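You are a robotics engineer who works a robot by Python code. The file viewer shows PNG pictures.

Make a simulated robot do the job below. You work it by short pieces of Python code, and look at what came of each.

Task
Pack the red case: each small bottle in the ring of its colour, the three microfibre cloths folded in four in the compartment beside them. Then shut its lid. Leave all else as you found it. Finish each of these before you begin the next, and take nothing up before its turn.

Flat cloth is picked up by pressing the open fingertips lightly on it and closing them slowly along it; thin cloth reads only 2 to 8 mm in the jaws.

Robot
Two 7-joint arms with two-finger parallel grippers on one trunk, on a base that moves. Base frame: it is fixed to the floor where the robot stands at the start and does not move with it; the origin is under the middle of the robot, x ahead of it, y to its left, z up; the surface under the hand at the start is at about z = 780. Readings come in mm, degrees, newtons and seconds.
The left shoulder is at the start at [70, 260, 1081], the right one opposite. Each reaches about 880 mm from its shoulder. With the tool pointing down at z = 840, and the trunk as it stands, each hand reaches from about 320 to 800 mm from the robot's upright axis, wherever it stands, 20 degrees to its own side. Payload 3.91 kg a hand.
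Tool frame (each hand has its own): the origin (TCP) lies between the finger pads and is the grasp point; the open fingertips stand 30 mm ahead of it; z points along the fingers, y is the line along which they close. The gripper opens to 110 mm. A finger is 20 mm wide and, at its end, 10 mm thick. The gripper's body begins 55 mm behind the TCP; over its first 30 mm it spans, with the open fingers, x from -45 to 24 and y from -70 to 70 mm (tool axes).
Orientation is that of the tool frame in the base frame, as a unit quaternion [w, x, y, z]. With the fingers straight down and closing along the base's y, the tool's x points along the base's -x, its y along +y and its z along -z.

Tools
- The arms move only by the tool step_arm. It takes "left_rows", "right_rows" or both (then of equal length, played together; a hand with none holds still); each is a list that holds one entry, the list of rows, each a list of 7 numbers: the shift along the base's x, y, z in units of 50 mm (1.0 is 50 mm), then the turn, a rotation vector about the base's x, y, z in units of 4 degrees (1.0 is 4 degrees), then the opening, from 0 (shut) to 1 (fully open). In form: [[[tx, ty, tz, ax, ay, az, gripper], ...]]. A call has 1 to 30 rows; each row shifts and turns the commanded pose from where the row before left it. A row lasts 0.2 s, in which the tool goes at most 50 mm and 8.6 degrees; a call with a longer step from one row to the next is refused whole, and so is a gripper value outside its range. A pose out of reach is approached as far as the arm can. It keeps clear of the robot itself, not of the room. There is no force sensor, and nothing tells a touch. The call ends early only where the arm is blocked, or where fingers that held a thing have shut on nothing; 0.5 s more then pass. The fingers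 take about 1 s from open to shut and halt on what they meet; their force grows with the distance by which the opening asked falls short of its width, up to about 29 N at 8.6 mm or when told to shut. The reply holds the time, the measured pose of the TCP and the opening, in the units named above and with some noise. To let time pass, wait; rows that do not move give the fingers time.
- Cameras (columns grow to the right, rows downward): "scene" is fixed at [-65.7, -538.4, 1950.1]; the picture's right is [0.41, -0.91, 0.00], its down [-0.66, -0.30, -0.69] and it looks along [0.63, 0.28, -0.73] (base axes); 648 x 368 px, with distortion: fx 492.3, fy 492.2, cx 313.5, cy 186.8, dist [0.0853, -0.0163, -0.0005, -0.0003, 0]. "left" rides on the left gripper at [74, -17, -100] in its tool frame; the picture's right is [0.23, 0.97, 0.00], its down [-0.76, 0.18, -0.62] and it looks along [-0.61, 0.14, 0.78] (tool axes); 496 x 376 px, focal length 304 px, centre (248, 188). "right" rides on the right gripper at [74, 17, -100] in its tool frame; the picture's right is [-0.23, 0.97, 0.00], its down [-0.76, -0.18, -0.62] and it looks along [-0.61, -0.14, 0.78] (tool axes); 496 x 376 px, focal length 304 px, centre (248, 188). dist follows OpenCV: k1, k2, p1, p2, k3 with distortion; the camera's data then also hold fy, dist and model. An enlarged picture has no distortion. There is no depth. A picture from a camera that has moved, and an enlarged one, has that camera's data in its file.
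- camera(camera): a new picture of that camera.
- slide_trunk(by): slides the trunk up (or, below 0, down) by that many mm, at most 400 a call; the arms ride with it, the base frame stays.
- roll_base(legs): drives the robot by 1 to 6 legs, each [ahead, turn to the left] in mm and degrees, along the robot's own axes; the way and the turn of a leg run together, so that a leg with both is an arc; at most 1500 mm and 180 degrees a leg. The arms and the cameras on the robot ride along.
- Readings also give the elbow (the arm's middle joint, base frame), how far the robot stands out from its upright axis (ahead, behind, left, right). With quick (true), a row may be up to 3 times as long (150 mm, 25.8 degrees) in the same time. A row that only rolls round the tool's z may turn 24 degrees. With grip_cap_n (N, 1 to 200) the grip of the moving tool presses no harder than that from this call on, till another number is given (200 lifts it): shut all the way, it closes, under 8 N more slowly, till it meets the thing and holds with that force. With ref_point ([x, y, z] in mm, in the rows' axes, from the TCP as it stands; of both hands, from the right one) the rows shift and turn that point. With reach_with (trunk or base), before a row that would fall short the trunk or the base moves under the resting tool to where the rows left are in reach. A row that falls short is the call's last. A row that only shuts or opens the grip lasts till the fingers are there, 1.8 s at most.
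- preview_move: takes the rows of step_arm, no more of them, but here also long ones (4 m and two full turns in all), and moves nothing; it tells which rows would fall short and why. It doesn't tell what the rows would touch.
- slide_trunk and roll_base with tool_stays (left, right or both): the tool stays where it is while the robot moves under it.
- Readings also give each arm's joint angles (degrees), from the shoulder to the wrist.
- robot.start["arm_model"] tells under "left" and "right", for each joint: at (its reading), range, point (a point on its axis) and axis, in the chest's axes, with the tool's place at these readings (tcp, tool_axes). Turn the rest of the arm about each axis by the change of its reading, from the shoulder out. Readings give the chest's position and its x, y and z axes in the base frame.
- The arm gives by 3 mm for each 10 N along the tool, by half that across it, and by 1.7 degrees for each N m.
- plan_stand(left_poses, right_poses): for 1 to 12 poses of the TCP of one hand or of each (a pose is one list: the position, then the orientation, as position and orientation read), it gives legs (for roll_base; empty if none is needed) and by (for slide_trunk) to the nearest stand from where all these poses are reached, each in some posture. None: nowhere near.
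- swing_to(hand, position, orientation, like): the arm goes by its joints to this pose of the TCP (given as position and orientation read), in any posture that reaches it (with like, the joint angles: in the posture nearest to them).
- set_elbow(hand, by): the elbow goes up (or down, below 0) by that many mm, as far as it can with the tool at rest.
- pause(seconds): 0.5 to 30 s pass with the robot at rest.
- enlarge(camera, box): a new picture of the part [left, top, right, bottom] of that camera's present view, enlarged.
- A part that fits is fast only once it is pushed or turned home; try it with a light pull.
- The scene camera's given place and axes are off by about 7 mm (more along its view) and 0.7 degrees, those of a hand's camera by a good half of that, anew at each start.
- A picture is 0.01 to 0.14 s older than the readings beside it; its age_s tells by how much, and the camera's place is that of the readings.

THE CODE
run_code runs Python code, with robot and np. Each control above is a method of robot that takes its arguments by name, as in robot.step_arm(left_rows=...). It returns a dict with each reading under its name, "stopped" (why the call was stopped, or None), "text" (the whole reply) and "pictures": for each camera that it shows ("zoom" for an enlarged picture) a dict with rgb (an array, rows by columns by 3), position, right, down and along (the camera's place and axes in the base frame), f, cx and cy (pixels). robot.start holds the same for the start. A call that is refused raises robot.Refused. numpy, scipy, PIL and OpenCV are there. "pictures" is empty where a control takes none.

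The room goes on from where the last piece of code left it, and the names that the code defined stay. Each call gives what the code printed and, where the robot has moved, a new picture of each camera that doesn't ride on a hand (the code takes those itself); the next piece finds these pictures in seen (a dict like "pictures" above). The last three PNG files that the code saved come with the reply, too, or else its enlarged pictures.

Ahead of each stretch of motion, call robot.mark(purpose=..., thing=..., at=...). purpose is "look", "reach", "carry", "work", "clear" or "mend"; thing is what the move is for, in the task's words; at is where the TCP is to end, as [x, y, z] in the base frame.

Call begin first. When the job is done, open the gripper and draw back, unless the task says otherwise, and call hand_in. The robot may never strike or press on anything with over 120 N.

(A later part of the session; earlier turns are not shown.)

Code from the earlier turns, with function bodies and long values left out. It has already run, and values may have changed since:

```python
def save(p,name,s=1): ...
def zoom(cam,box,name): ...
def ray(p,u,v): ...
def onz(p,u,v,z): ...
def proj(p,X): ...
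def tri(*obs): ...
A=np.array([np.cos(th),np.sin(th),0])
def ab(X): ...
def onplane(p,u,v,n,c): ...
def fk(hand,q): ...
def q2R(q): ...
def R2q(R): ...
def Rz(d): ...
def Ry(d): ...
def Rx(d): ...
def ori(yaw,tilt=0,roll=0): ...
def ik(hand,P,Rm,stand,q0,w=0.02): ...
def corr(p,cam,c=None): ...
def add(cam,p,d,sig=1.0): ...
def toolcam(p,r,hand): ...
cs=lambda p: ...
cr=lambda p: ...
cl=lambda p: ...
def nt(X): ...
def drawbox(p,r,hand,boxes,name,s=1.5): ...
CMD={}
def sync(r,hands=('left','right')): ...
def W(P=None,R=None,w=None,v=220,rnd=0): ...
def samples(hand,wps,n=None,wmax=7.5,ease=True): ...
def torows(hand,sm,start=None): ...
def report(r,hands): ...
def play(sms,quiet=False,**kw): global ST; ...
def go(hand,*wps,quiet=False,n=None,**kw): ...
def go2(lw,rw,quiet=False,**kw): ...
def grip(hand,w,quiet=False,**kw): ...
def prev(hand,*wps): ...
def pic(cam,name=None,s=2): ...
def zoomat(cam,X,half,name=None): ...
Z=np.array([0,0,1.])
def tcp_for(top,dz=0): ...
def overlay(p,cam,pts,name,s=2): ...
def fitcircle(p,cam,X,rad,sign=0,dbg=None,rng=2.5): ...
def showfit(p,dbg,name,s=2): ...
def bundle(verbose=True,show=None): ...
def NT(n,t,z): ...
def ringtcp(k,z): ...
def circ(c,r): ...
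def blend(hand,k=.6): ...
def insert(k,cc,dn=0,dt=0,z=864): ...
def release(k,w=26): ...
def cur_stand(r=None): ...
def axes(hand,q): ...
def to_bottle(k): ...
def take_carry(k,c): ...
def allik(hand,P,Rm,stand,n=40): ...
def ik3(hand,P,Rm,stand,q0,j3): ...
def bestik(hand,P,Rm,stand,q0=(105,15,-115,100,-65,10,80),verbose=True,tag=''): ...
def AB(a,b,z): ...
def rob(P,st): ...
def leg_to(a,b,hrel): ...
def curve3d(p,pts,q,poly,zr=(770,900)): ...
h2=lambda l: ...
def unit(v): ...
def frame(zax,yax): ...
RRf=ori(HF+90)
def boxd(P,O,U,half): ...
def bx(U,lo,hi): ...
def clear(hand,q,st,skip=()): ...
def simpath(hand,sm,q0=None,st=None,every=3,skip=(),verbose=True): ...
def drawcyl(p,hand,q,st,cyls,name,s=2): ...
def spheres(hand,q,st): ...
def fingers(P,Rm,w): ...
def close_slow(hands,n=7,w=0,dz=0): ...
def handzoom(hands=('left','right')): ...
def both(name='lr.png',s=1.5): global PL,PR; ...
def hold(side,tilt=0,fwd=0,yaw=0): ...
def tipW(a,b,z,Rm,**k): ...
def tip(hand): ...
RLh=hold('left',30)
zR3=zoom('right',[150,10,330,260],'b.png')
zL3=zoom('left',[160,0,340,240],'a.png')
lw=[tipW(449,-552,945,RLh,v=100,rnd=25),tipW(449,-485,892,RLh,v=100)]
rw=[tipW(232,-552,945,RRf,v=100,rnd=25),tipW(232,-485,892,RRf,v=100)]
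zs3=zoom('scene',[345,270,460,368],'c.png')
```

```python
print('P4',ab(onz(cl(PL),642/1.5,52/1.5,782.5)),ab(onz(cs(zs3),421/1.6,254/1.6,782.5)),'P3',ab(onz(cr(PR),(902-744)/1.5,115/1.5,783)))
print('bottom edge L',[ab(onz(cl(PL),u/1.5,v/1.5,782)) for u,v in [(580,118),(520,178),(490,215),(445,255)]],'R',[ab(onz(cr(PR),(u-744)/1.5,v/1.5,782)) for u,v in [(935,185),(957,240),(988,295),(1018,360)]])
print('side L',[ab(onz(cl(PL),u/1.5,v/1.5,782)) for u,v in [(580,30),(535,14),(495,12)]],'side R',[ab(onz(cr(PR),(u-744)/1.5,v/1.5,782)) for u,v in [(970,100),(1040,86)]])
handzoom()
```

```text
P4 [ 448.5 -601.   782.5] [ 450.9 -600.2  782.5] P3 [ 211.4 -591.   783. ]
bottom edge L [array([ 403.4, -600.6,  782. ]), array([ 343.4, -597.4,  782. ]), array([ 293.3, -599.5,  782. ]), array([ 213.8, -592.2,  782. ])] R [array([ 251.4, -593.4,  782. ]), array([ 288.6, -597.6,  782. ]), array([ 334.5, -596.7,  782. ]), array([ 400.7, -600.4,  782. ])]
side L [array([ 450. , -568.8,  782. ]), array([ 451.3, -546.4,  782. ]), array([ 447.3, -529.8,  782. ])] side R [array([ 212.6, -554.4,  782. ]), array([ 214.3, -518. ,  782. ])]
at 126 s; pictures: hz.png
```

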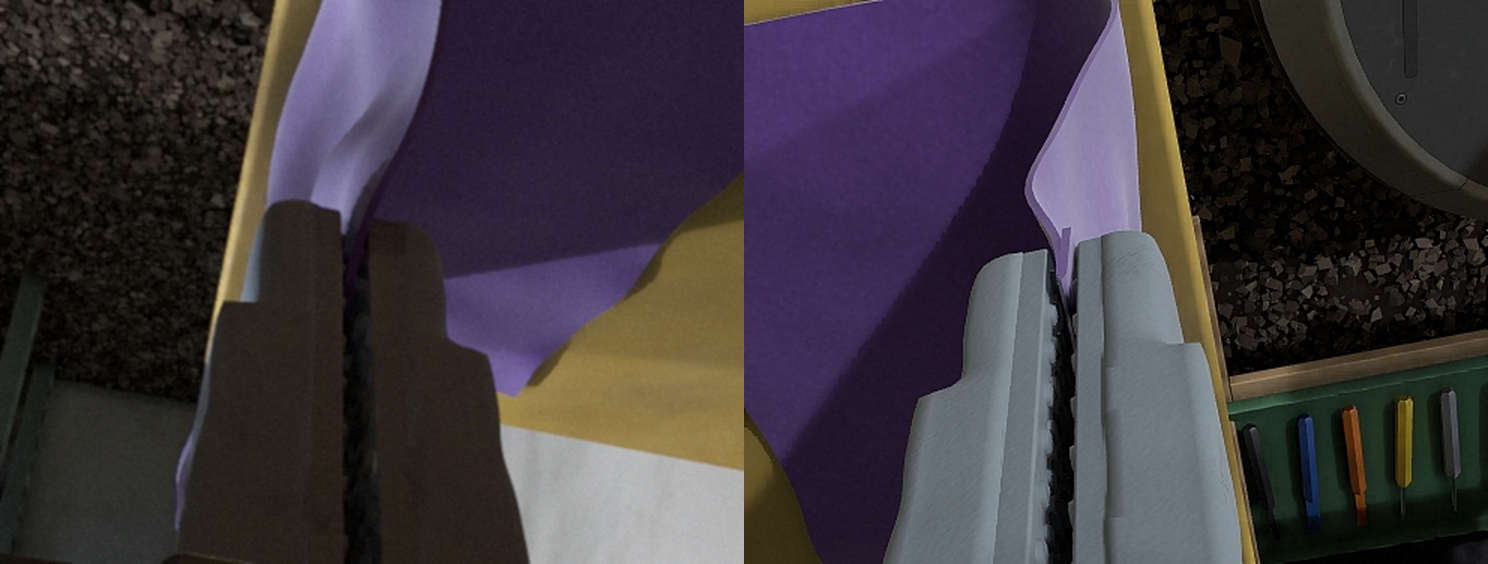

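```python
RL2=hold('left',30,0,-2);RR2=hold('right',0,0,-2)
lw=[tipW(444,-547,856,RL2,v=100,rnd=40),tipW(439,-587,795,RL2,v=80)];rw=[tipW(227,-540,854,RR2,v=100,rnd=40),tipW(222,-576,791,RR2,v=80)]
simpath('left',samples('left',lw));simpath('right',samples('right',rw))
go2(lw,rw);both();handzoom()
```

```text
left rows 10 end q [  78.   29. -111.  104.  -37.   -6.   67.] elb [ 793. -539. 1149.] err 0.0 [(23, 'case', 'cam', 9), (42, 'wallshelf', 'J5', 8), (54, 'lid', 'elbow', 9), (58, 'rod1', 'J5', 7)]
right rows 9 end q [  89.   17. -121.  105.  -59.   -9.   86.] elb [  24. -553. 1208.] err 0.0 [(39, 'wallshelf', 'J5', 8), (50, 'rod2', 'J5', 8), (92, 'table', 'housing', 8)]
t128.1 left P [ 601.8 -433.1  820.3] err [-0.6  0.4  0.2] 0.4deg w 1.9 q [78, 30, -110, 104, -38, -6, 67] elb [ 793. -538. 1148.]
t128.1 right P [ 377.4 -489.5  820.3] err [ 0.1 -0.9  0.3] 0.3deg w 2.4 q [89, 18, -121, 104, -60, -8, 85] elb [  23. -553. 1207.]
at 128 s; pictures: scene, lr.png, hz.png
```

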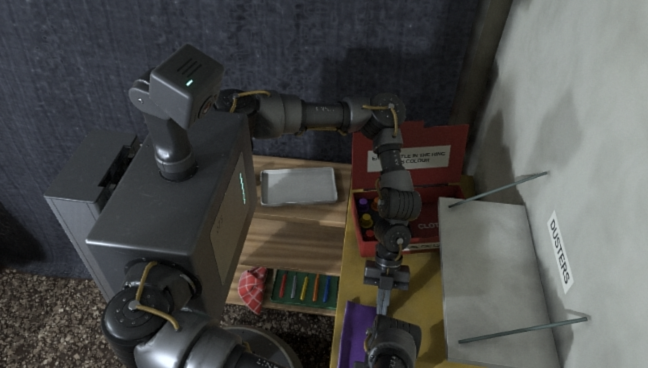

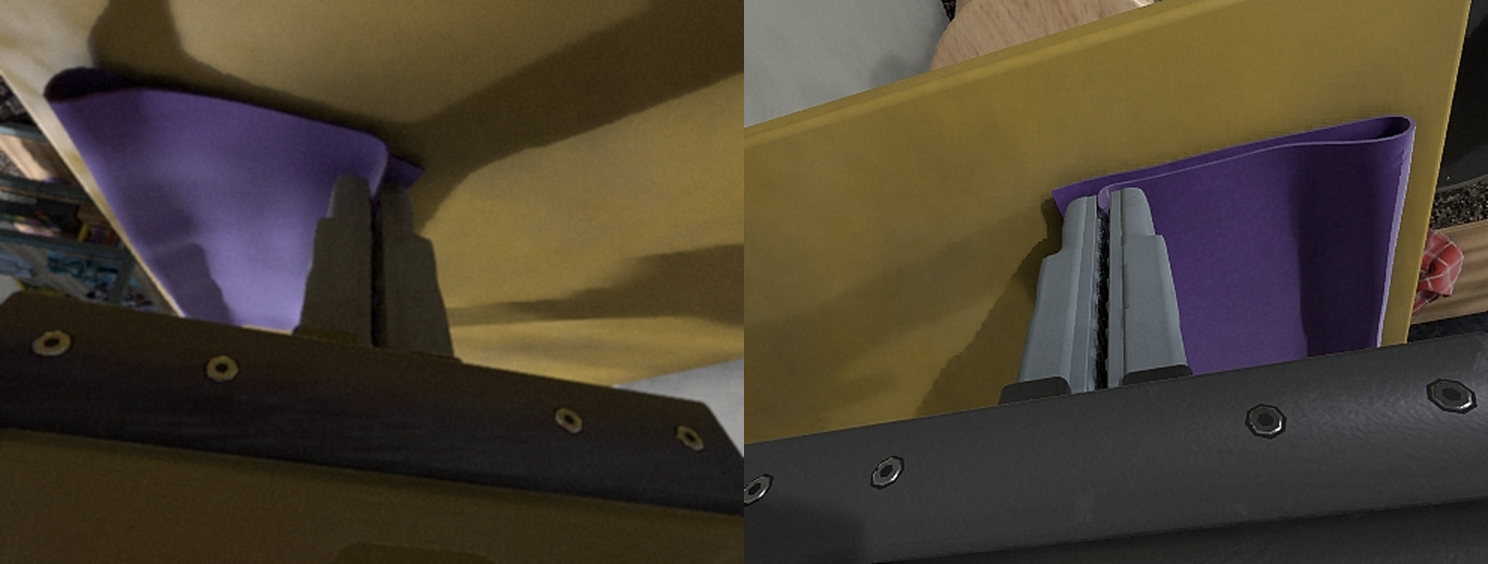

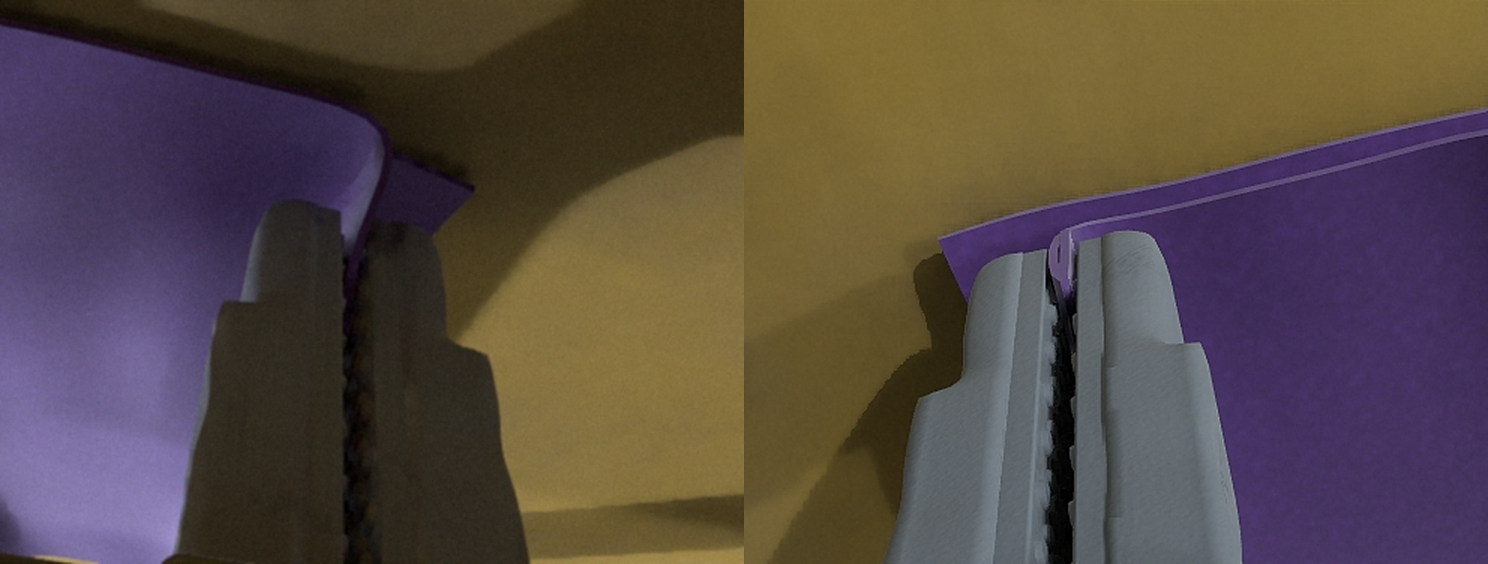

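```python
robot.mark(purpose='clear',thing='purple microfibre cloth',at=(CMD['left'][0]+Z*60).tolist())
play({h:[(CMD[h][0],CMD[h][1],30/110)] for h in ('left','right')},quiet=True)
go2([W(CMD['left'][0]+Z*55+A*10,w=40,v=130)],[W(CMD['right'][0]+Z*55,w=45,v=130)])
both();handzoom()
```

```text
t130.9 left P [ 611.6 -430.2  874.9] err [-0.4  0.4 -0.2] 0.1deg w 41.1 q [85, 32, -109, 110, -42, -4, 72] elb [ 809. -539. 1188.]
t130.9 right P [ 377.4 -489.6  875.8] err [ 0.1 -1.   0.8] 0.2deg w 45.6 q [95, 19, -118, 110, -64, -4, 89] elb [  14. -551. 1247.]
at 131 s; pictures: scene, lr.png, hz.png
```

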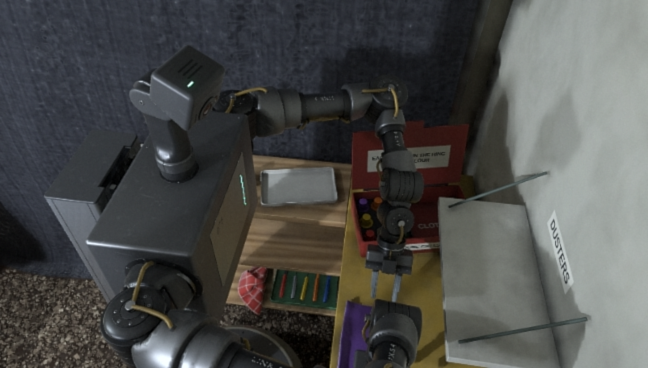

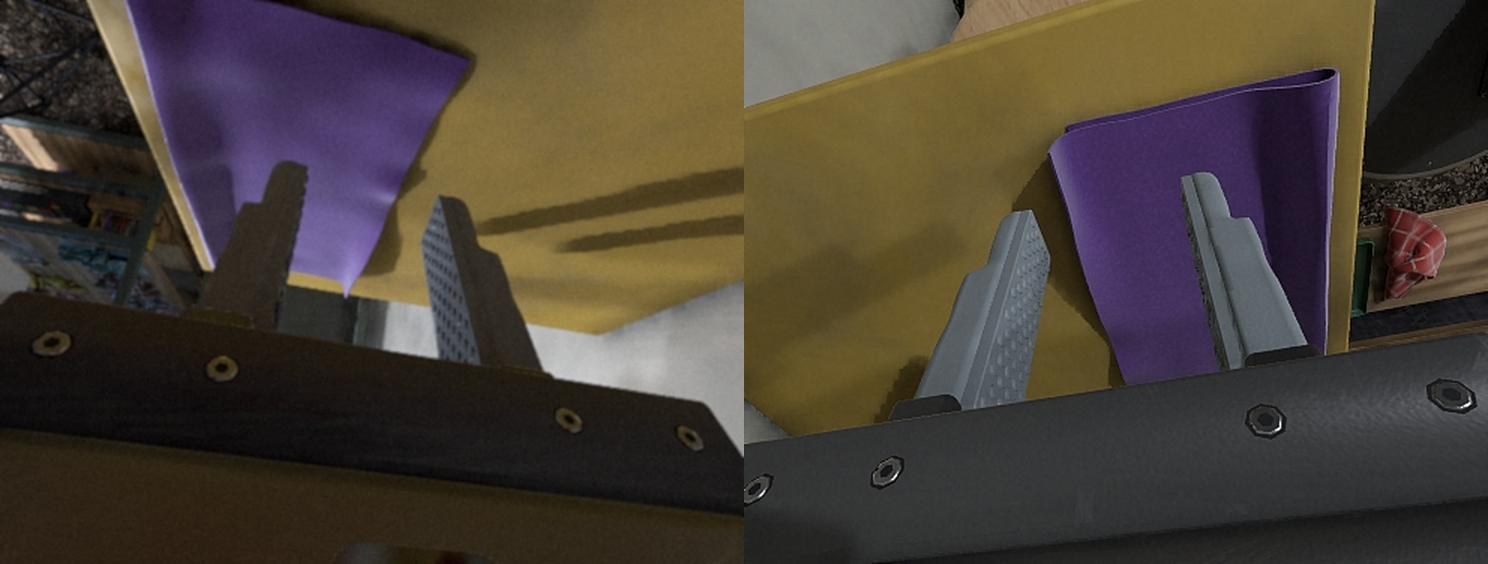

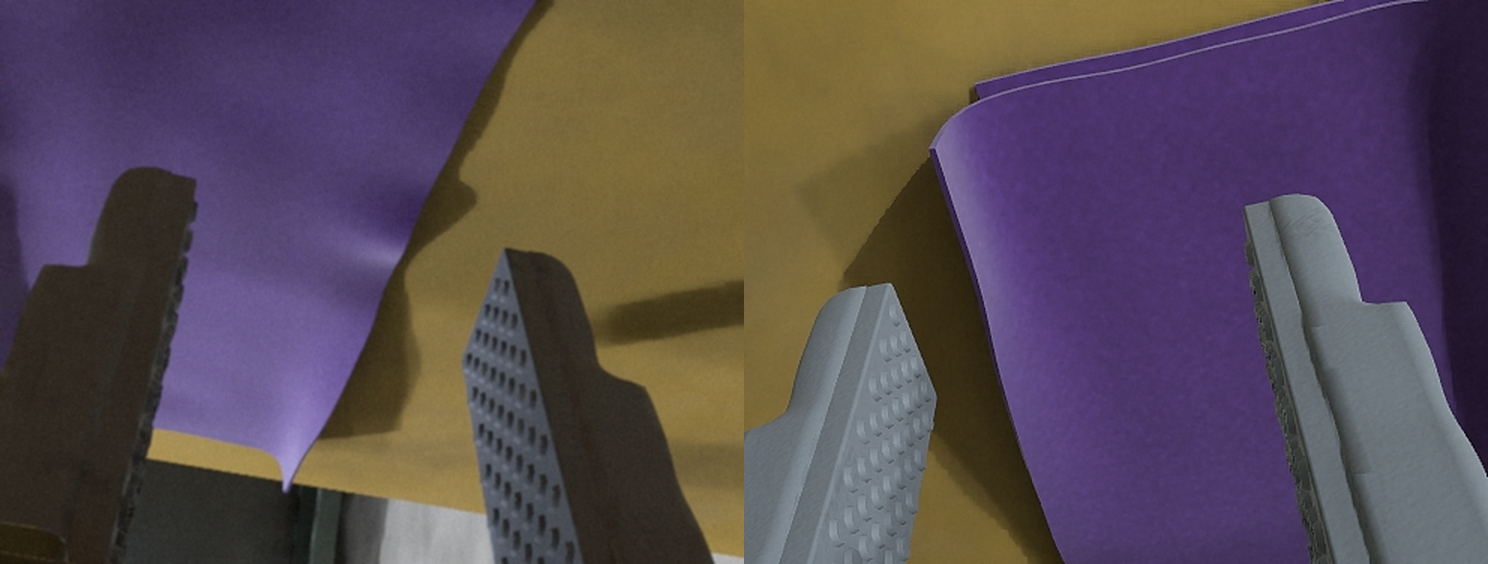

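```python
print('R bottom corner',ab(onz(cr(PR),(1066-744)/1.5,127/1.5,783)),'R fold end',ab(onz(cr(PR),(1337-744)/1.5,76/1.5,787)),'fold',ab(onz(cr(PR),(1328-744)/1.5,340/1.5,787)),'R edge mid',ab(onz(cr(PR),(1200-744)/1.5,97/1.5,783)),ab(onz(cr(PR),(1200-744)/1.5,103/1.5,785)))
print('L corner',ab(onz(cl(PL),470/1.5,60/1.5,786)),'L edge',ab(onz(cl(PL),300/1.5,12/1.5,785)),'fold',ab(onz(cl(PL),130/1.5,10/1.5,788)))
print('curl',ab(tri((cr(PR),(1048-744)/1.5,152/1.5),(cl(PL),346/1.5,297/1.5))[0]))
def across(tilt=0,yaw=0):
    "jaws close along a, camera on the wall side; tilt>0: fingers point to +a"
    z=unit(-Z+A*np.tan(np.radians(tilt)));return Rz(yaw)@frame(z,-A)
print(ab(across()[:,0]))
simpath('right',samples('right',[tipW(231,-534,830,across(5)),tipW(231,-534,781,across(5)),tipW(335,-537,885,across(0)),tipW(432,-540,795,across(0))]))
simpath('left',samples('left',[tipW(430,-540,830,across(-5)),tipW(430,-540,781,across(-5)),tipW(330,-537,885,across(0)),tipW(231,-534,795,across(0))]));
```

```text
R bottom corner [ 210.6 -593.5  783. ] R fold end [ 218.  -486.2  787. ] fold [ 367.2 -486.7  787. ] R edge mid [ 213.3 -537.7  783. ] [ 214.9 -538.2  785. ]
L corner [ 458.3 -617.1  786. ] L edge [ 460.5 -553.9  785. ] fold [ 447.6 -493.6  788. ]
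curl [ 213.8 -601.3  797.1]
[ 0. -1.  0.]
right rows 21 end q [  90.  -14. -121.   89.  -59.    0.   12.] elb [ 231. -550. 1212.] err 0.0 [(51, 'wallshelf', 'J5', 0), (56, 'rod2', 'J5', 0), (79, 'table', 'housing', 13)]
left rows 21 end q [  77.  -23. -104.   66.  -77.   -7.    1.] elb [ 457. -522. 1148.] err 0.3 [(28, 'wallshelf', 'J5', 2), (38, 'rod1', 'J5', 2), (57, 'case', 'cam', 0), (78, 'table', 'housing', 13)]
at 131 s; pictures: none, as the robot has not moved
```

```python
zs3=zoom('scene',[330,285,440,368],'c.png');save(zs3,'c.png',1.6)
zL3=zoom('left',[60,0,340,210],'a.png');save(zL3,'a.png',2)
print(ab(cl(PL)['position']),ab(cr(PR)['position']))
```

```text
[ 577.8 -576.2  929.3] [ 150.  -556.7  972.4]
at 131 s; pictures: c.png, a.png
```

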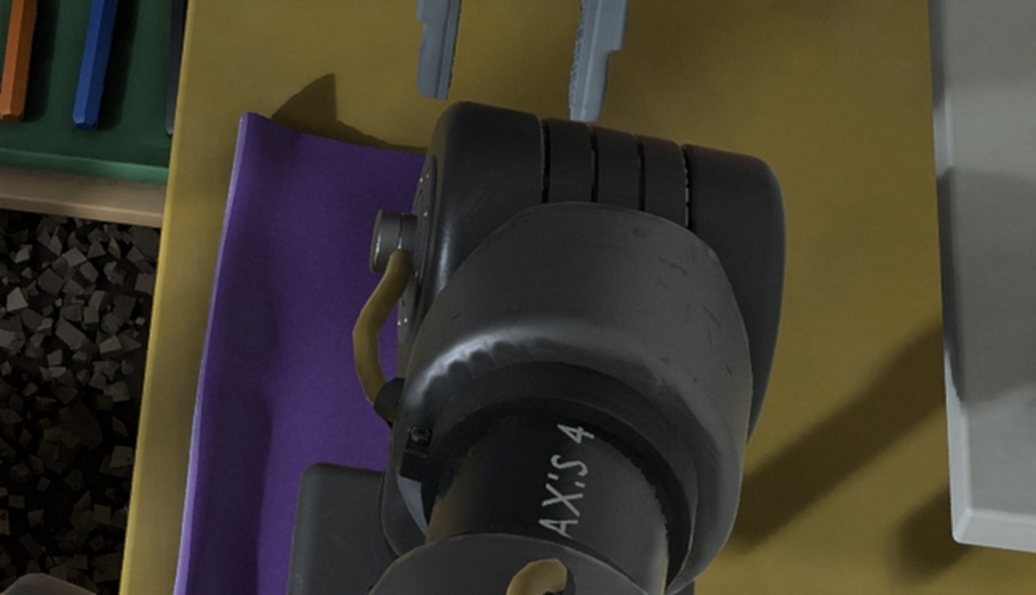

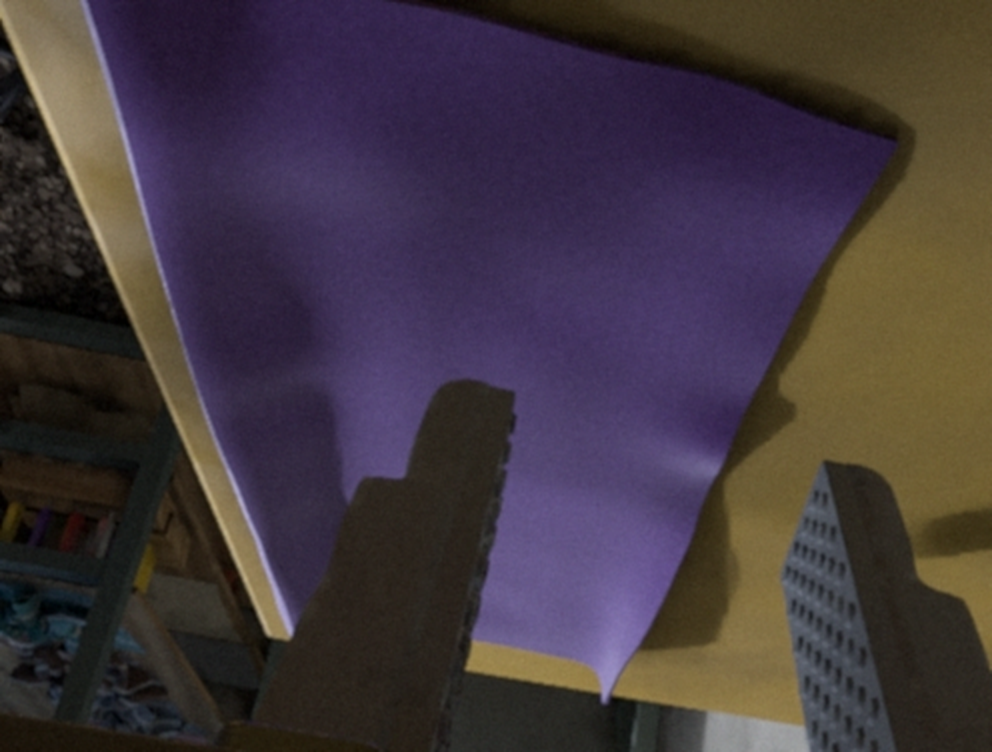

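```python
Ra=across(4,-2)
lw=[tipW(575,-515,905,hold('left',8),w=55)];rw=[tipW(233,-540,815,Ra,w=50)]
simpath('left',samples('left',lw));simpath('right',samples('right',rw))
robot.mark(purpose='reach',thing='purple microfibre cloth',at=AB(233,-540,811).tolist())
go2(lw,rw);blend('right');blend('left')
both()
tr_=AB(233,-540,783)-29*Ra[:,2]
overlay(PR,'right',fingers(tr_,Ra,50),'b.png')
```

```text
left rows 5 end q [ 101.   36. -115.  134.  -62.   -7.   95.] elb [ 835. -524. 1279.] err 0.0 [(44, 'wallshelf', 'J5', 0), (56, 'rod1', 'J5', 0), (64, 'case', 'cam', 0), (107, 'back', 'elbow', 4)]
right rows 14 end q [  94.   18. -126.  116.  -53.  -11.    3.] elb [  18. -552. 1240.] err 0.0 [(50, 'wallshelf', 'J5', 0), (55, 'rod2', 'J5', 0), (112, 'table', 'housing', 13)]
t134.0 left P [ 701.6 -327.5  933.2] err [-0.4  0.6 -0.5] 0.5deg w 54.1 q [101, 36, -115, 134, -63, -6, 95] elb [ 835. -524. 1277.]
t134.0 right P [ 375.9 -451.8  844.4] err [ 0.3 -0.4  0.5] 0.2deg w 48.6 q [95, 18, -126, 116, -52, -10, 3] elb [  20. -553. 1242.]
at 134 s; pictures: scene, lr.png, b.png
```

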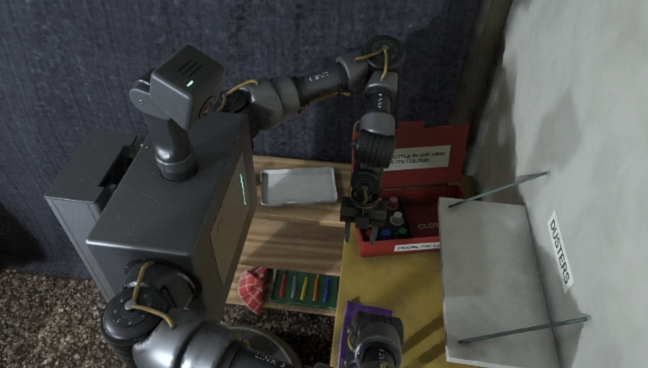

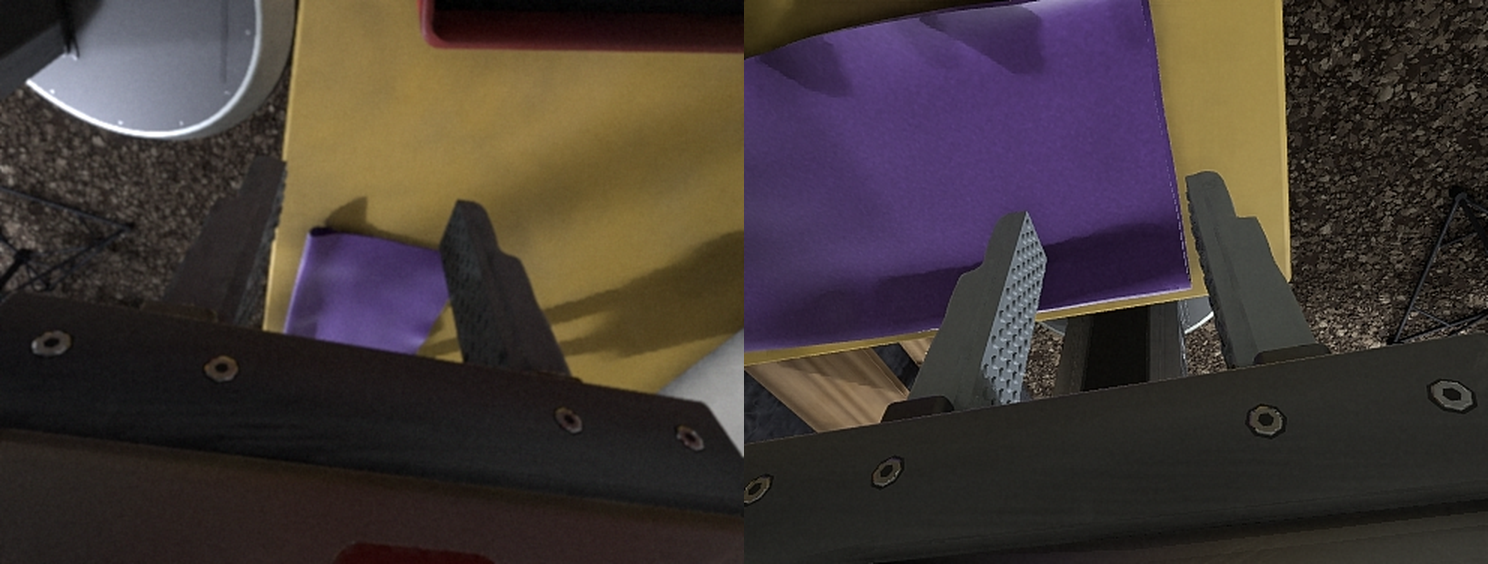

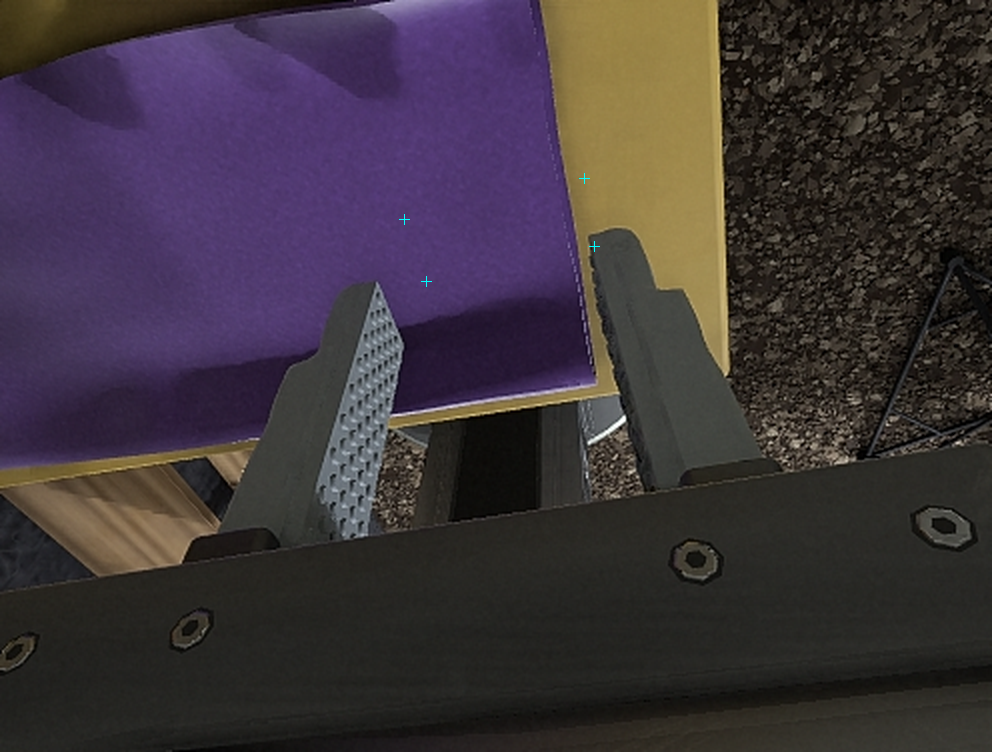

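```python
go('right',tipW(233,-540,781.5,Ra,v=60))
def scoop(hand,tp,Rfun,t0,t1,w0,n=9,dz=0):
    sm=[]
    for i in range(1,n+3):
        s=min(i/n,1);Rm=Rfun(t0+(t1-t0)*(i/(n+2))**1.5);sm.append((AB(tp[0],tp[1],tp[2]+dz*i/(n+2))-29*Rm[:,2],Rm,w0/110*(1-s)))
    play({hand:sm},quiet=True);return grip(hand,0)
scoop('right',(233,-540,781.5),lambda t:across(t,-2),4,10,50)
both();handzoom(('right',))
```

```text
t135.2 right P [ 375.7 -451.7  812.3] err [ 0.1 -0.3  1.9] 0.2deg w 48.4 q [88, 18, -124, 112, -54, -14, -1] elb [  16. -551. 1205.]
t138.0 right P [ 372.8 -452.7  812.2] err [ 0.1 -0.5  2.1] 0.2deg w 8.4 q [87, 24, -123, 113, -48, -14, -7] elb [ -19. -538. 1198.]
at 138 s; pictures: scene, lr.png, hz.png
```

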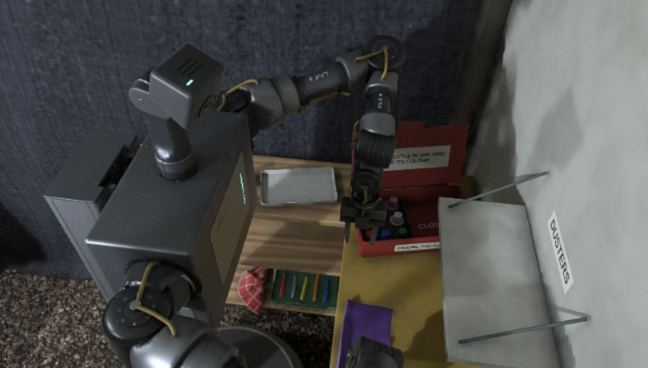

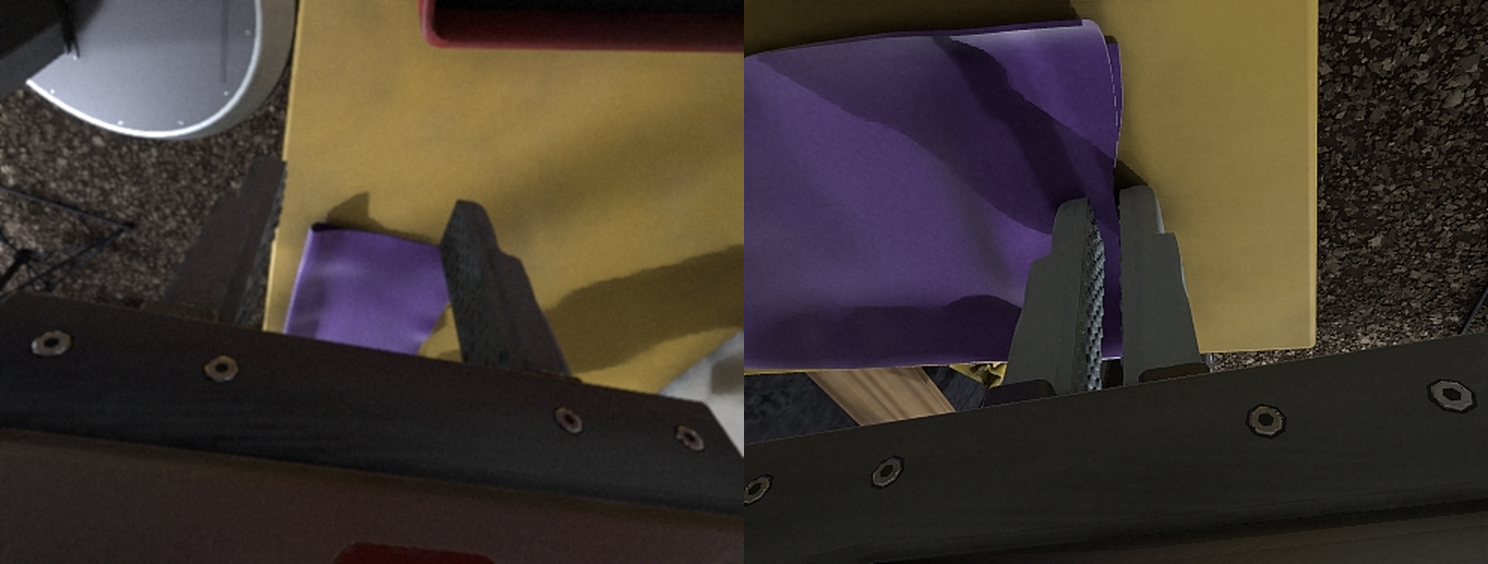

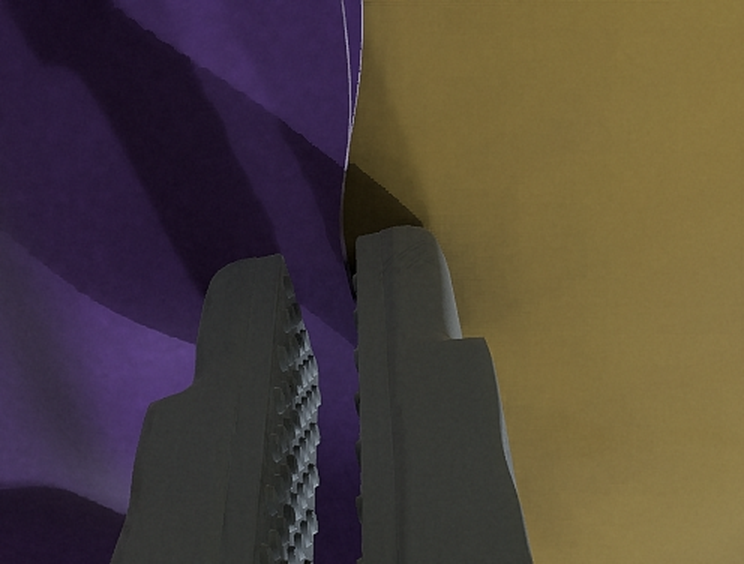

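```python
a_=zoom('right',[190,95,290,170],'a.png');save(a_,'a.png',2)
zs3=zoom('scene',[330,285,440,368],'c.png');save(zs3,'c.png',1.6)
print(ab(onz(cr(PR),(1118-744)/1.5,42/1.5,783)),ab(onz(cr(PR),(1113-744)/1.5,175/1.5,784)))
```

```text
[ 217.9 -589.6  783. ] [ 228.6 -555.9  784. ]
at 138 s; pictures: a.png, c.png
```

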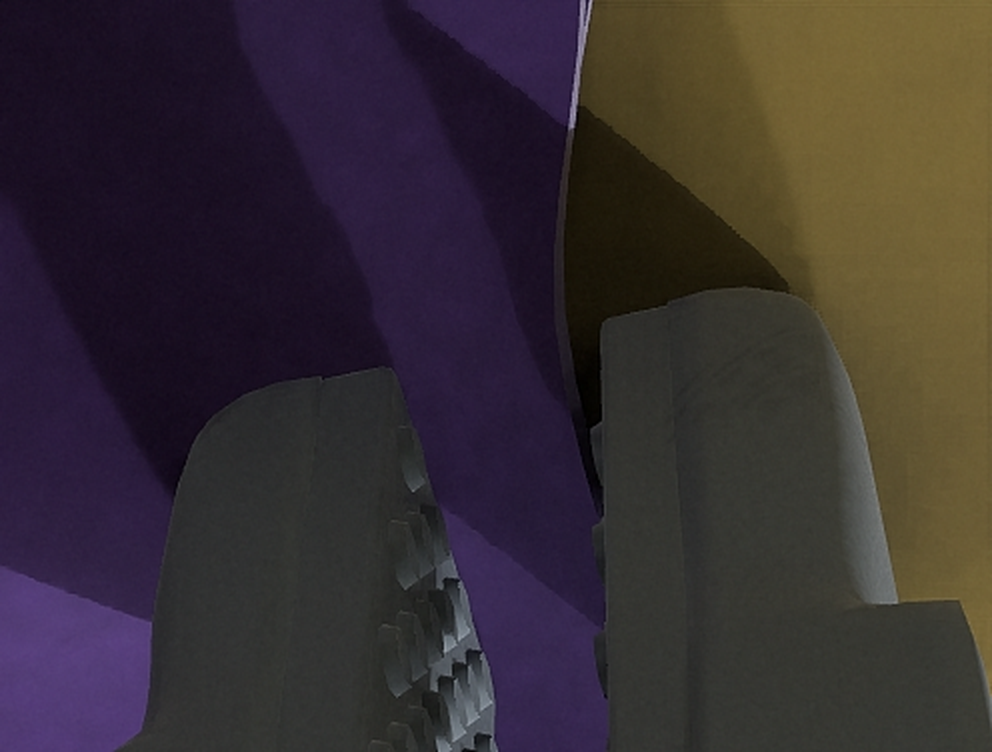

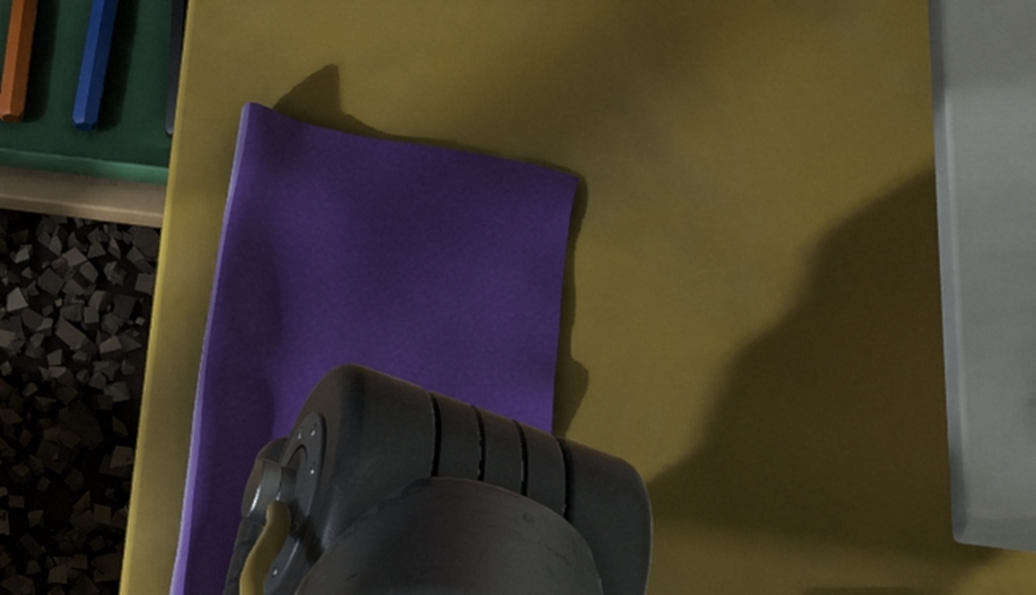

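```python
robot.mark(purpose='mend',thing='purple microfibre cloth',at=AB(238,-540,811).tolist())
Ra=across(0.5,-2)
go('right',tipW(234,-540,796,across(7,-2),w=22,v=50),tipW(238,-540,800,Ra,w=54,v=30),n=6)
both();overlay(PR,'right',fingers(AB(238,-540,783)-29*Ra[:,2],Ra,54),'b.png')
```

```text
t139.7 right P [ 382.1 -449.6  829.5] err [-0.  -0.   0.5] 0.2deg w 54.4 q [91, 15, -123, 112, -58, -12, 4] elb [  37. -557. 1220.]
at 140 s; pictures: scene, lr.png, b.png
```

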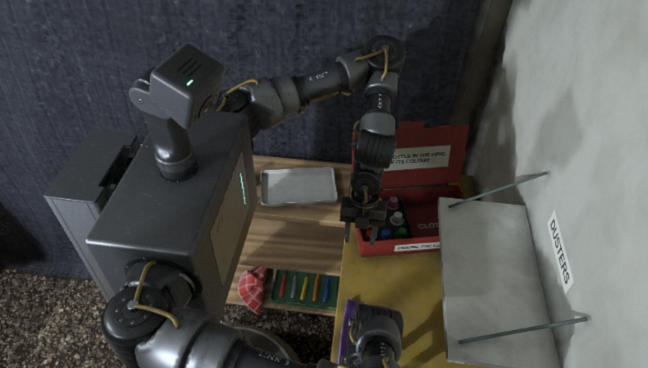

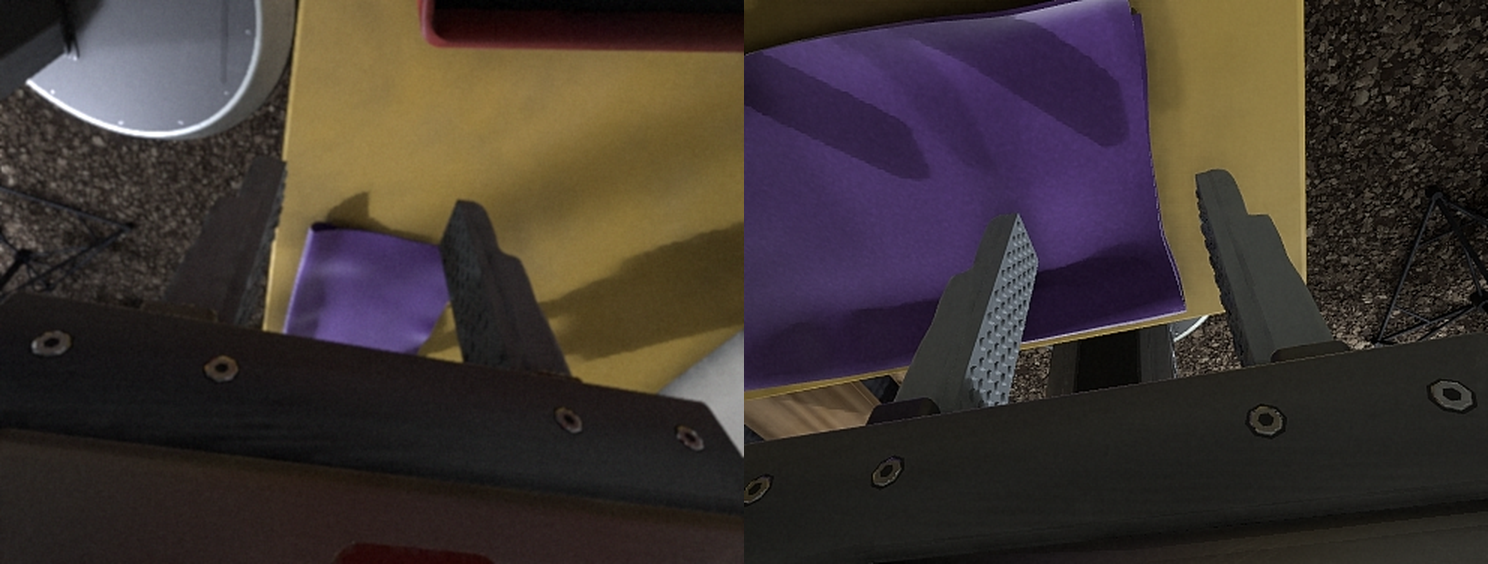

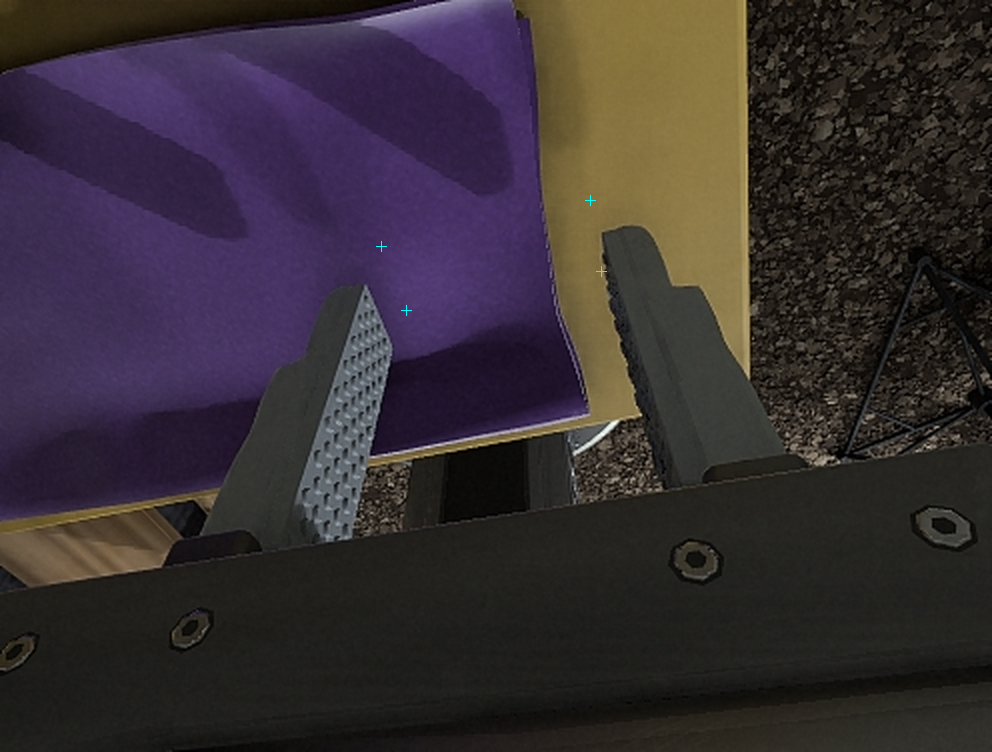

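```python
go('right',tipW(247,-540,790,Ra,v=60),tipW(247,-540,782,Ra,v=40))
def pinch(hands,n=11,dz=-.3):
    sm={h:[(CMD[h][0]+Z*dz*(i+1)/n,CMD[h][1],CMD[h][2]*(1-(i+1)/n)) for i in range(n)] for h in hands}
    for h in hands: sm[h].append(sm[h][-1])
    return play(sm)
pinch(['right'])
both();a_=zoom('right',[170,75,310,180],'a.png');save(a_,'a.png',2)
```

```text
t141.0 right P [ 390.7 -447.5  811.8] err [-0.  -0.5  0.8] 0.3deg w 54.3 q [88, 14, -124, 110, -57, -13, 3] elb [  48. -558. 1204.]
t150.4 right P [ 390.8 -447.2  812. ] err [ 0.1 -0.2  1.3] 0.1deg w 10.7 q [88, 14, -124, 110, -58, -12, 3] elb [  48. -558. 1204.]
at 150 s; pictures: scene, lr.png, a.png
```

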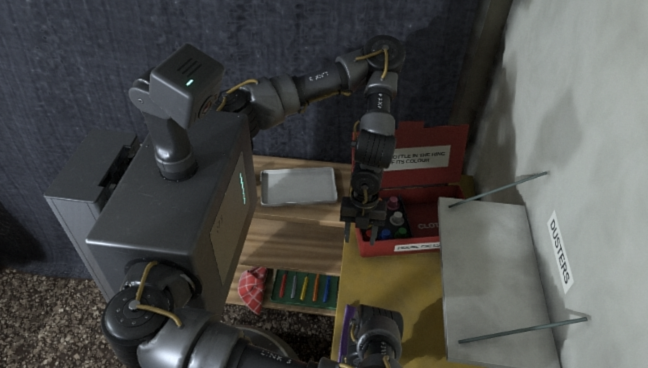

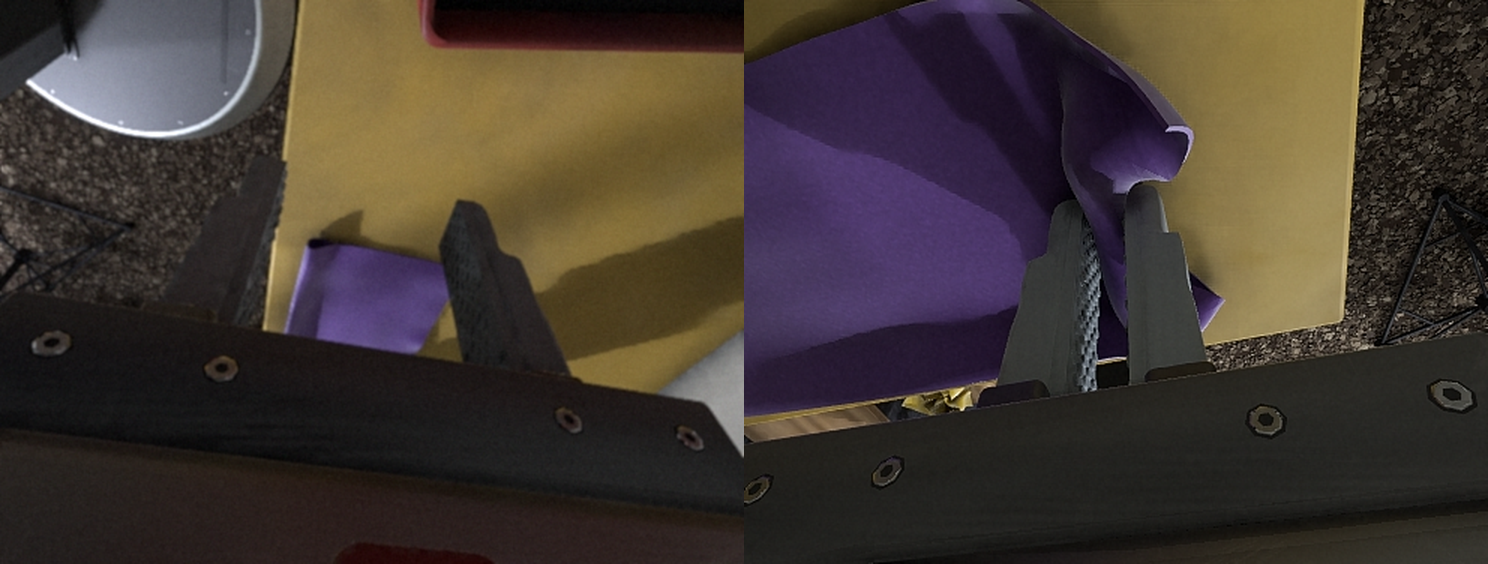

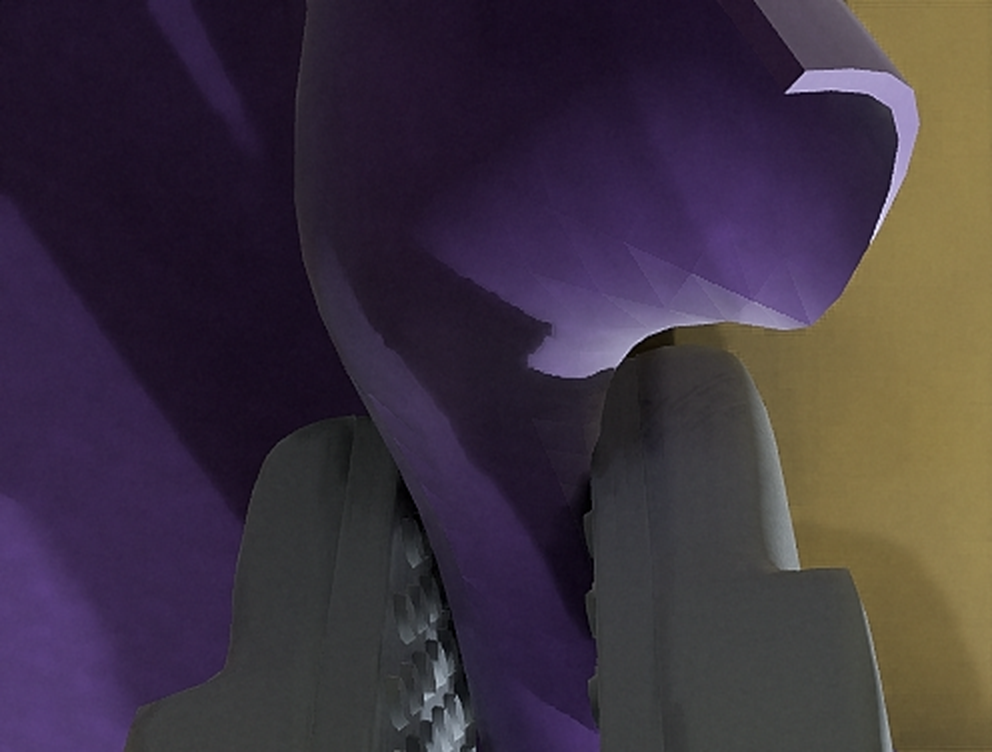

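```python
print('left end',ab(onz(cl(PL),360/1.5,248/1.5,785)),ab(onz(cl(PL),435/1.5,261/1.5,785)))
robot.mark(purpose='work',thing='purple microfibre cloth',at=AB(392,-545,825).tolist())
go('right',tipW(262,-540,822,across(0,-2),v=90,rnd=25),tipW(322,-543,856,across(-5,-2),v=90))
both();zs3=zoom('scene',[330,285,440,368],'c.png');save(zs3,'c.png',1.6)
a_=zoom('left',[170,130,330,250],'a.png');save(a_,'a.png',2)
```

```text
left end [ 450.  -533.1  785. ] [ 451.9 -588.2  785. ]
t152.6 right P [ 466.3 -428.2  885.4] err [ 0.1 -0.5  0.5] 0.3deg w 10.5 q [97, -1, -118, 107, -66, 0, 16] elb [ 143. -564. 1263.]
at 153 s; pictures: scene, lr.png, c.png, a.png
```

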